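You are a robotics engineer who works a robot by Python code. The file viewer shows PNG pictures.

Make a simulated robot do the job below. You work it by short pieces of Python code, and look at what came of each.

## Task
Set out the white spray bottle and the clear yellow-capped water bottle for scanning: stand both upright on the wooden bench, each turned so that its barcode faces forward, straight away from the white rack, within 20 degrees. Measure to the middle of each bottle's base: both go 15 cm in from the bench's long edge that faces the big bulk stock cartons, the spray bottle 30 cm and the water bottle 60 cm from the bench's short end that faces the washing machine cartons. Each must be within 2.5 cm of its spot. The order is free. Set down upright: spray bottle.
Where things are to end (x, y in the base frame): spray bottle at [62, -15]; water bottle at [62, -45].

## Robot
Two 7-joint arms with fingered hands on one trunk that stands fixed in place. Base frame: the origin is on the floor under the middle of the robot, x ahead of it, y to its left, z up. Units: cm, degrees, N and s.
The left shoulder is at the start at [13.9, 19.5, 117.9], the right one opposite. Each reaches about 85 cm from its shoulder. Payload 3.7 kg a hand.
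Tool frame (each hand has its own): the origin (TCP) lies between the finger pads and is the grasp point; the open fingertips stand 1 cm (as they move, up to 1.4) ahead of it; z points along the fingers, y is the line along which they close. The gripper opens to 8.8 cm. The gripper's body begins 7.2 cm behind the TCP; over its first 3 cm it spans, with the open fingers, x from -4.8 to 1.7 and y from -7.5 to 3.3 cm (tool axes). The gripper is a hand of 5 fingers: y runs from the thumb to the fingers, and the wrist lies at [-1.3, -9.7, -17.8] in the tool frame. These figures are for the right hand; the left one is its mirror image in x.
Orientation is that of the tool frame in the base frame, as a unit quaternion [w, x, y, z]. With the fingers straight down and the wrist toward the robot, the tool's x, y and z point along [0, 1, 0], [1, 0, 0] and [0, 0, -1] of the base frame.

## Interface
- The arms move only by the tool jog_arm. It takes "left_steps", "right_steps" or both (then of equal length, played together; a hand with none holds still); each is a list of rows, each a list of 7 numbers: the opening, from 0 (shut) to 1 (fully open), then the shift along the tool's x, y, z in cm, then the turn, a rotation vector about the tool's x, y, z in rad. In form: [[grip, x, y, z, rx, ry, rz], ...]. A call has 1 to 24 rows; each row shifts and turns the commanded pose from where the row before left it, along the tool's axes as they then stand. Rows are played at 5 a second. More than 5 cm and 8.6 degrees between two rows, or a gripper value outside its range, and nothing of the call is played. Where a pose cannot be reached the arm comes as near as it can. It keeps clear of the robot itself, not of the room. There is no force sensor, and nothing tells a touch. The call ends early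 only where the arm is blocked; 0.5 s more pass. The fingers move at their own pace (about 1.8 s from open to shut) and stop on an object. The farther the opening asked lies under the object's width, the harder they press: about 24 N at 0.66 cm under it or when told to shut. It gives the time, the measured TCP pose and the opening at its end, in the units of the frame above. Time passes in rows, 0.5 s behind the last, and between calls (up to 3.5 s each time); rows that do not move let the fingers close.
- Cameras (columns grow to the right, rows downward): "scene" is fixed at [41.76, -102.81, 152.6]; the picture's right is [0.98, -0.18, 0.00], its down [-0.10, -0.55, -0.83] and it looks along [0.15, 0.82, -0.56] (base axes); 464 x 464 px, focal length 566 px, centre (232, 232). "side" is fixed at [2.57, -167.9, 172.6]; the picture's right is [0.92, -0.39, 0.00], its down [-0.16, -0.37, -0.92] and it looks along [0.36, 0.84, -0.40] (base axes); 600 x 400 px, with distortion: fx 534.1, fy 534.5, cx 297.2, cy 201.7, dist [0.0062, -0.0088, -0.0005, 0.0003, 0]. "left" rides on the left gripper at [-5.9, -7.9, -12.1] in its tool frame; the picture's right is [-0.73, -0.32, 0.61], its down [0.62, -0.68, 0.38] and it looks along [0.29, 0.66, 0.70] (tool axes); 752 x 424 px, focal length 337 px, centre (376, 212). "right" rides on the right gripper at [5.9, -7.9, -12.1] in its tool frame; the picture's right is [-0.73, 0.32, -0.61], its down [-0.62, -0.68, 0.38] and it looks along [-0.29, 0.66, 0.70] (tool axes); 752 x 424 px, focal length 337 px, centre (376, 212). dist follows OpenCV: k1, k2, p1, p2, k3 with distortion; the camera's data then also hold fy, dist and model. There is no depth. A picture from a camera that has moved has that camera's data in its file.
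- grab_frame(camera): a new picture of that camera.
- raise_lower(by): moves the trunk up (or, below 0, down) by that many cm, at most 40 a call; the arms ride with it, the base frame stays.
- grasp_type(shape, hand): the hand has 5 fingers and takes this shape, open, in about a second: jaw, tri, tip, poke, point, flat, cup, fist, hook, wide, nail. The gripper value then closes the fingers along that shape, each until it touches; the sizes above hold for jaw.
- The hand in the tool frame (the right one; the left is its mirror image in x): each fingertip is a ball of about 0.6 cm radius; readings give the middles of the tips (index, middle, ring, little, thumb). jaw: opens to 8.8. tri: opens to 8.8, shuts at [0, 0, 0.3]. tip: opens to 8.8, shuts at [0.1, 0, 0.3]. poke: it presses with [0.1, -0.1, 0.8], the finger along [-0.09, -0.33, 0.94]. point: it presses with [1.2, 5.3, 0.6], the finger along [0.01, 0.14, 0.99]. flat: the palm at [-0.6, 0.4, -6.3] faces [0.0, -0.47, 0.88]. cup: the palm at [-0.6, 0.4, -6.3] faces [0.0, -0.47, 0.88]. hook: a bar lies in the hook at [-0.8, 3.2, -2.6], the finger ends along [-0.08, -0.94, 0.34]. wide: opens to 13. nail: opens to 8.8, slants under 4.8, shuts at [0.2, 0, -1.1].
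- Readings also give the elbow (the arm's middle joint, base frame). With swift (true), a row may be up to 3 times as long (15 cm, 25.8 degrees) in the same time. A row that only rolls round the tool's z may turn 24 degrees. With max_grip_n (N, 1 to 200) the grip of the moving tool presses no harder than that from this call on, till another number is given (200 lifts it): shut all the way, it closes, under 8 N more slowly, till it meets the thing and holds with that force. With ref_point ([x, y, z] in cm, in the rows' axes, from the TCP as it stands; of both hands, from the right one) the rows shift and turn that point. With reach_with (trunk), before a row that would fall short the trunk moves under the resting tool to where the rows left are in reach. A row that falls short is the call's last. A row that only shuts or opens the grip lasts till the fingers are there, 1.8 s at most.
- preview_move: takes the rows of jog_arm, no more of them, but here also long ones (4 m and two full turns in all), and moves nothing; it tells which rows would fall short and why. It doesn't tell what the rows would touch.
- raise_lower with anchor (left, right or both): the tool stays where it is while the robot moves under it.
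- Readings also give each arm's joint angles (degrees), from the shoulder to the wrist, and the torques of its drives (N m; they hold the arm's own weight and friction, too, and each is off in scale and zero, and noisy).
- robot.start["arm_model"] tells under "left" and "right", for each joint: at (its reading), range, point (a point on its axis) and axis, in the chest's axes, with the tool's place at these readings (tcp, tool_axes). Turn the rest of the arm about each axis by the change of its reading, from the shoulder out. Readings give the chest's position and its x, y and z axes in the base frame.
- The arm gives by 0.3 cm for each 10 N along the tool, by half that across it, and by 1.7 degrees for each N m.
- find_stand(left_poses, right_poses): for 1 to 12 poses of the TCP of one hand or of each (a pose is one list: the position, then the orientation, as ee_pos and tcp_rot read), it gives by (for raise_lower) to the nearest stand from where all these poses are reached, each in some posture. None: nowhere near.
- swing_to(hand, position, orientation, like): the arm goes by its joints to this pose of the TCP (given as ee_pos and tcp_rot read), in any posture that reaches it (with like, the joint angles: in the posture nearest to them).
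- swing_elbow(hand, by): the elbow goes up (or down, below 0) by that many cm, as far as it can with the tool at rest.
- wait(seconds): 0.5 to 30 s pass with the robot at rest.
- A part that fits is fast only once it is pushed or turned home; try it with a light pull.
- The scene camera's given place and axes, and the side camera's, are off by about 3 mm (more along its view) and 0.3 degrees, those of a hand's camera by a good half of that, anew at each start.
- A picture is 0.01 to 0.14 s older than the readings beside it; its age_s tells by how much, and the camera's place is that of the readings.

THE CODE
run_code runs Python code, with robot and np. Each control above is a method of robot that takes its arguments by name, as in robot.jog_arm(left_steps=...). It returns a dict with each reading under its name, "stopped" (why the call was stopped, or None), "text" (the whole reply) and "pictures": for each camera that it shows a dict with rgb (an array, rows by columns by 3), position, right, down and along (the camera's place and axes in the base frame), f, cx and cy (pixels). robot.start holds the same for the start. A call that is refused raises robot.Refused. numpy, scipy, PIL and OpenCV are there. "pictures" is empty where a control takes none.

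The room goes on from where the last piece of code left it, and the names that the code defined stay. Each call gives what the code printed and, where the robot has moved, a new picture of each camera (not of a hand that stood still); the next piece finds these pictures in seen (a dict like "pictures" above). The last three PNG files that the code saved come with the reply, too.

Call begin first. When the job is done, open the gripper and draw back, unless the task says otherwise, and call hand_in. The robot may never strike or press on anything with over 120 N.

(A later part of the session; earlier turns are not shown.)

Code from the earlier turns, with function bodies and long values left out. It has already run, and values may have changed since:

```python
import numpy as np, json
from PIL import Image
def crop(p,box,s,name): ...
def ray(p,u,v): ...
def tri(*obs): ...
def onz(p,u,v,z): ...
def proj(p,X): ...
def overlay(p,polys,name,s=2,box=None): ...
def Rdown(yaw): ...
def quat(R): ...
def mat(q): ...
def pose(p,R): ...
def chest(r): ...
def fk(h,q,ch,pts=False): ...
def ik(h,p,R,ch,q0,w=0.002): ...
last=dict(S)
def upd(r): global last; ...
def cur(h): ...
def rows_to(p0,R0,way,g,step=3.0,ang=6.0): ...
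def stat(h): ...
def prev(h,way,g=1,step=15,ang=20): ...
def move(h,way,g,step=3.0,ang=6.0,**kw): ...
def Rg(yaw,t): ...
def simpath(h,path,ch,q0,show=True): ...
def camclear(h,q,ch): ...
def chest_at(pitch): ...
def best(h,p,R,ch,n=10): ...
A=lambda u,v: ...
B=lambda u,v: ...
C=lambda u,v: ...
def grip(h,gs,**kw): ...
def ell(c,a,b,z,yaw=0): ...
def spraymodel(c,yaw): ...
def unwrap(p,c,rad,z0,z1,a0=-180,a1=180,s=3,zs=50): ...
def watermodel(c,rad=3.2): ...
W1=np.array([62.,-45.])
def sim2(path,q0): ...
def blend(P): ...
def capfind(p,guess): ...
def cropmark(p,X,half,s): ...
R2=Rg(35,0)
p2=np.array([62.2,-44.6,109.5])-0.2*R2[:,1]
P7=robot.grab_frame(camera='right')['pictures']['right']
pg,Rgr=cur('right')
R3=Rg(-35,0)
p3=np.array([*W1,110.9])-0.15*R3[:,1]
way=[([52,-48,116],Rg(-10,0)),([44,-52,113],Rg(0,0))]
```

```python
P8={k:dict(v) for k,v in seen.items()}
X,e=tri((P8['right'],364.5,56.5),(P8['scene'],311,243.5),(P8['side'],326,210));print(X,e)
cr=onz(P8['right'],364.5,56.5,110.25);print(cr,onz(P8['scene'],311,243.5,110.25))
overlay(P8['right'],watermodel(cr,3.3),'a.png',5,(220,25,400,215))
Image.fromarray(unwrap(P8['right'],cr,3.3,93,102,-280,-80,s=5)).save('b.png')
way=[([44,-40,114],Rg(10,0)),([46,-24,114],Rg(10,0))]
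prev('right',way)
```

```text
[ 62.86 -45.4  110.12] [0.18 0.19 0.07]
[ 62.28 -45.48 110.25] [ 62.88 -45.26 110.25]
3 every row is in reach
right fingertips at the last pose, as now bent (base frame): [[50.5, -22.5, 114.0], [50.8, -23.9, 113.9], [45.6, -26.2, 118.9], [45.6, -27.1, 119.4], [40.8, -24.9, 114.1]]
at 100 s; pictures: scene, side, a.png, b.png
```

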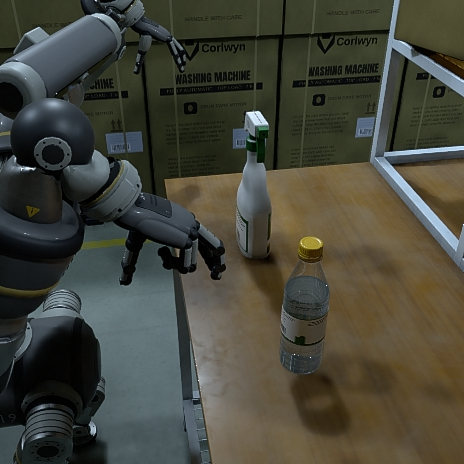

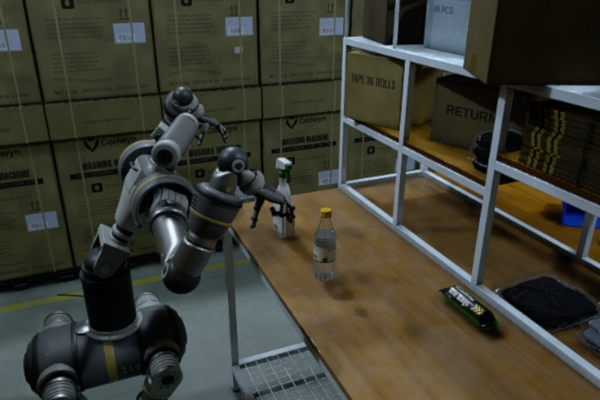

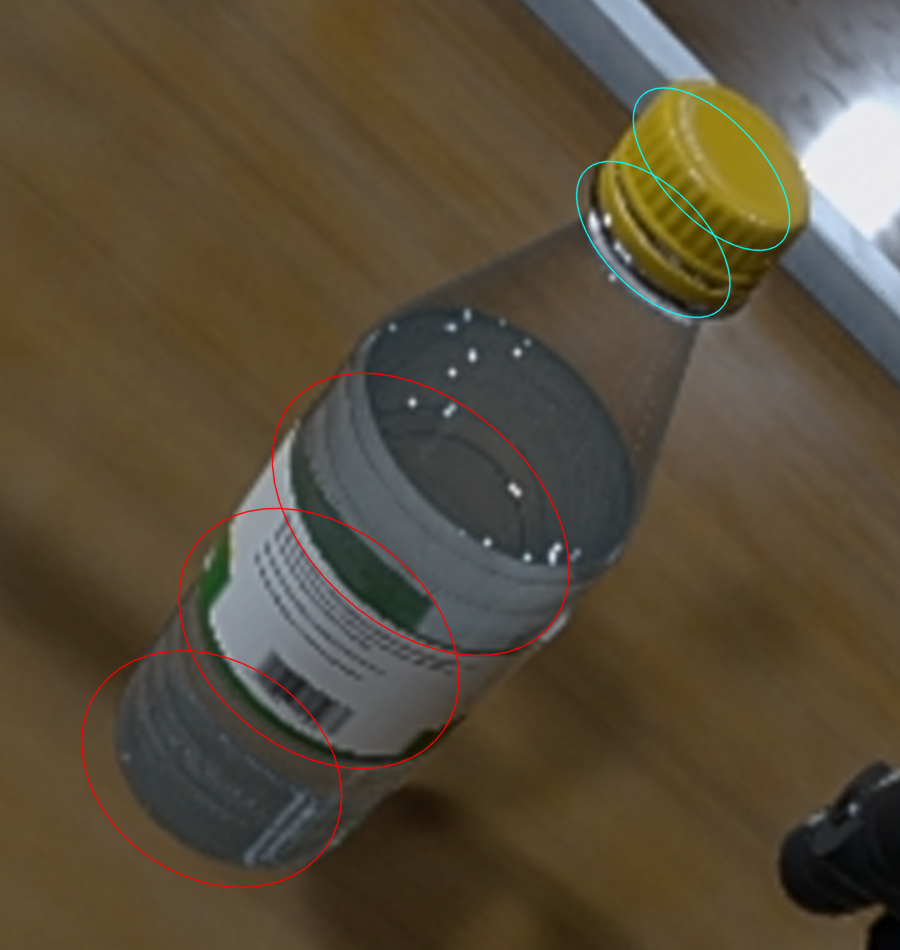

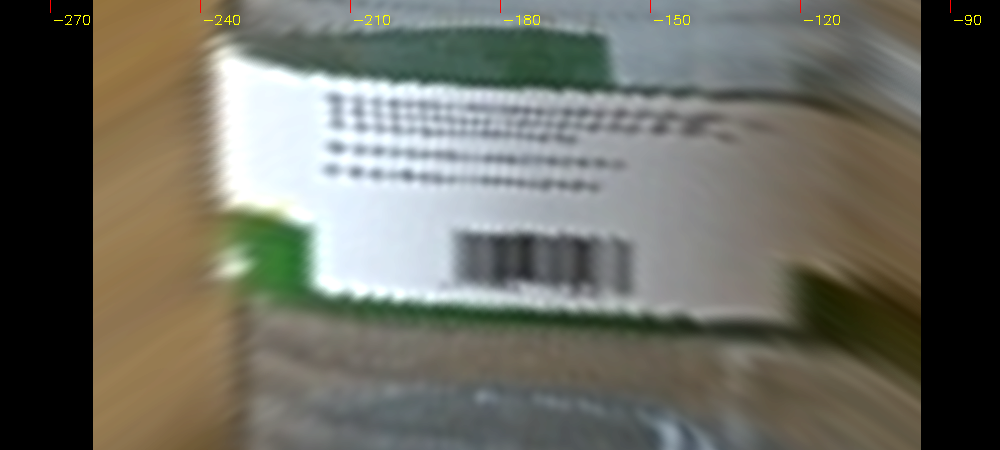

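```python
X,e=tri((P8['right'],368.3,56.3),(P8['scene'],311,243.5),(P8['side'],326,210));print(X,e)
o,d=ray(P8['right'],368.3,56.3);cr=o+d*(62.7-o[0])/d[0];print(cr)
Image.fromarray(unwrap(P8['right'],cr,3.3,93,102,-280,-80,s=5)).save('b.png')
r=move('right',way,1)
P9={c:robot.grab_frame(camera=c)['pictures'][c] for c in('right','scene','side')}
def spraymodel(c,yaw): return [(ell(c,5.3,3.1,88.9,yaw),(255,0,0)),(ell(c,5.3,3.1,99,yaw),(255,0,0)),(np.array([[c[0]-3.1,c[1],88.5],[c[0]-3.1,c[1],99]]),(0,255,255))]
overlay(P9['right'],spraymodel((62,-15),-90),'a.png',3,(120,0,480,260))
```

```text
[ 62.77 -45.64 110.32] [0.09 0.17 0.09]
[ 62.7  -45.69 110.27]
right t 102.7 p [ 45.61 -24.15 114.3 ] y [ 0.99  0.17 -0.  ] z [-0. -0. -1.] gap 8.26 q [4.3, 102.3, 95.8, 135.7, 114.6, -99.3, 53.7] elb [28.04, -51.44, 114.97]
  err [-0.39 -0.15  0.3 ] [-0.09  0.07 -0.18]
at 103 s; pictures: scene, right, side, b.png, a.png
```

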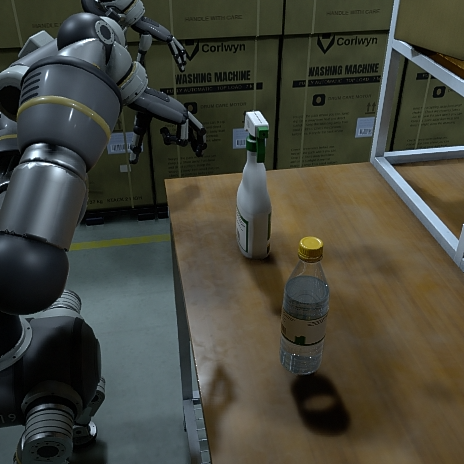

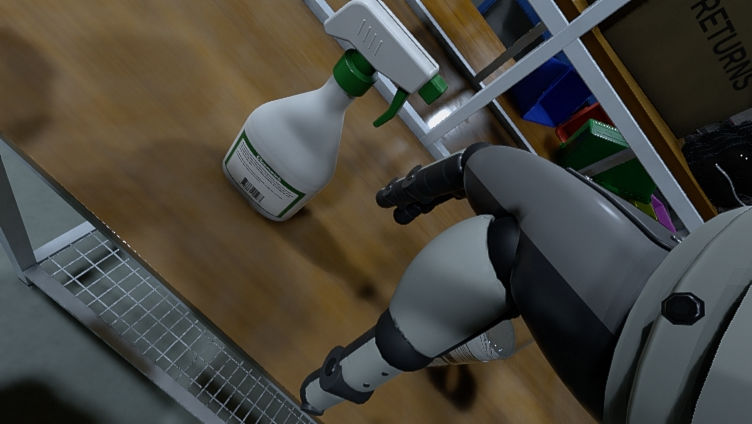

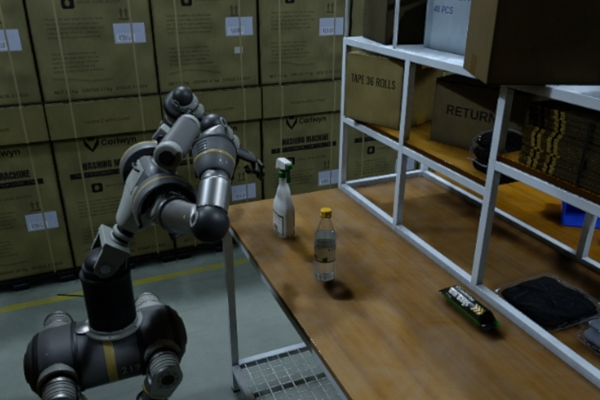

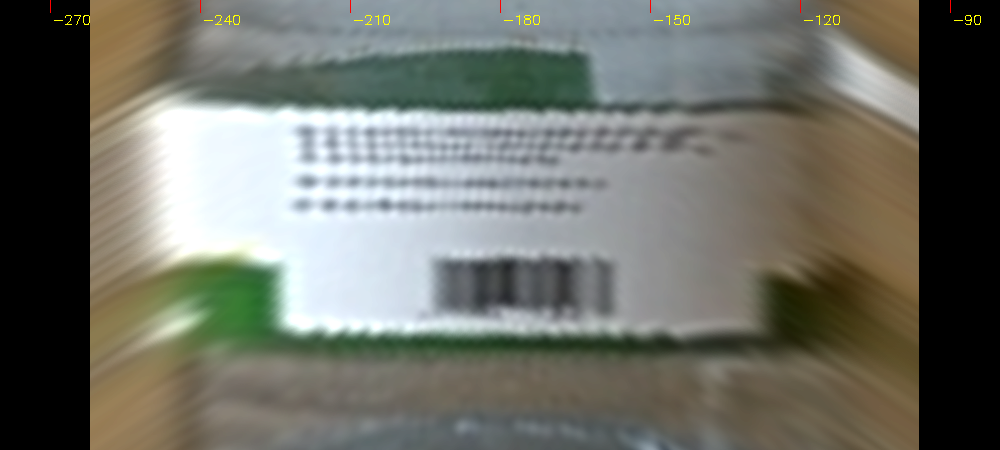

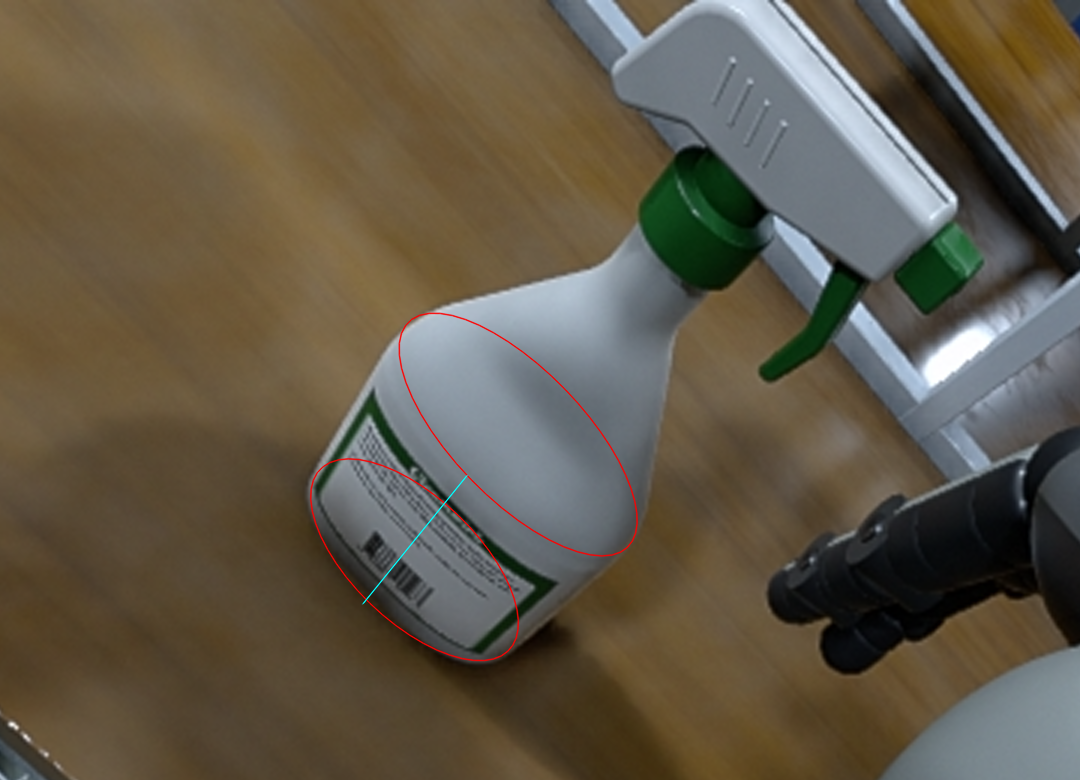

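```python
for z in (96.5,97.5):
    a=onz(P9['right'],120+372/3,392/3,z);b=onz(P9['right'],120+555/3,582/3,z);print(a,b,(a+b)/2,np.degrees(np.arctan2(*(b-a)[1::-1])))
print('collar',tri((P9['right'],120+702/3,222/3),(P9['scene'],254.5,146)))
way=[([39,-36,114],Rg(5,0))]
prev('right',way)
r=move('right',way,1)
upd(robot.wait(seconds=2))
```

```text
[ 60.37 -10.42  96.5 ] [ 60.48 -19.51  96.5 ] [ 60.42 -14.97  96.5 ] -89.27899829339033
[ 59.58 -10.73  97.5 ] [ 59.7  -19.51  97.5 ] [ 59.64 -15.12  97.5 ] -89.27899829339037
collar (array([ 62.  , -14.98, 110.2 ]), array([0.01, 0.01]))
1 every row is in reach
right fingertips at the last pose, as now bent (base frame): [[44.0, -34.7, 113.7], [44.2, -36.1, 113.6], [38.9, -38.0, 118.6], [38.8, -38.9, 119.1], [34.2, -36.3, 113.8]]
right t 104.8 p [ 39.2  -36.09 113.86] y [ 1.    0.09 -0.  ] z [-0. -0. -1.] gap 8.26 q [2.5, 82.2, 107.0, 131.6, 116.2, -115.8, 36.3] elb [20.54, -52.79, 106.17]
  err [ 0.2  -0.09 -0.14] [-0.17  0.15  0.27]
at 107 s; pictures: scene, right, side
```

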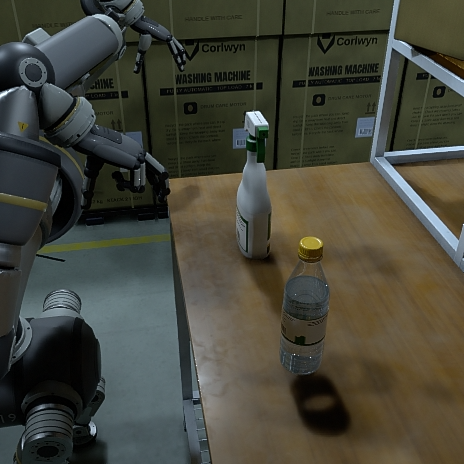

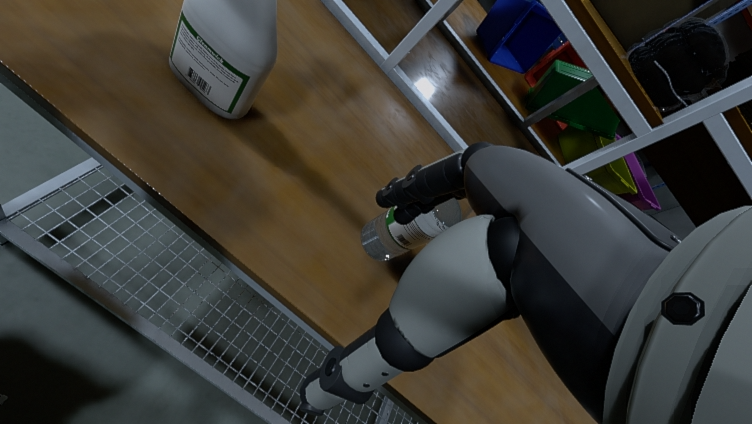

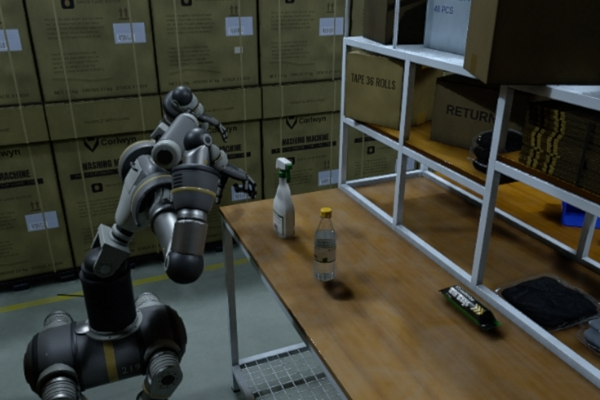

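Request:
hand_in()

```text
Handed in.
```

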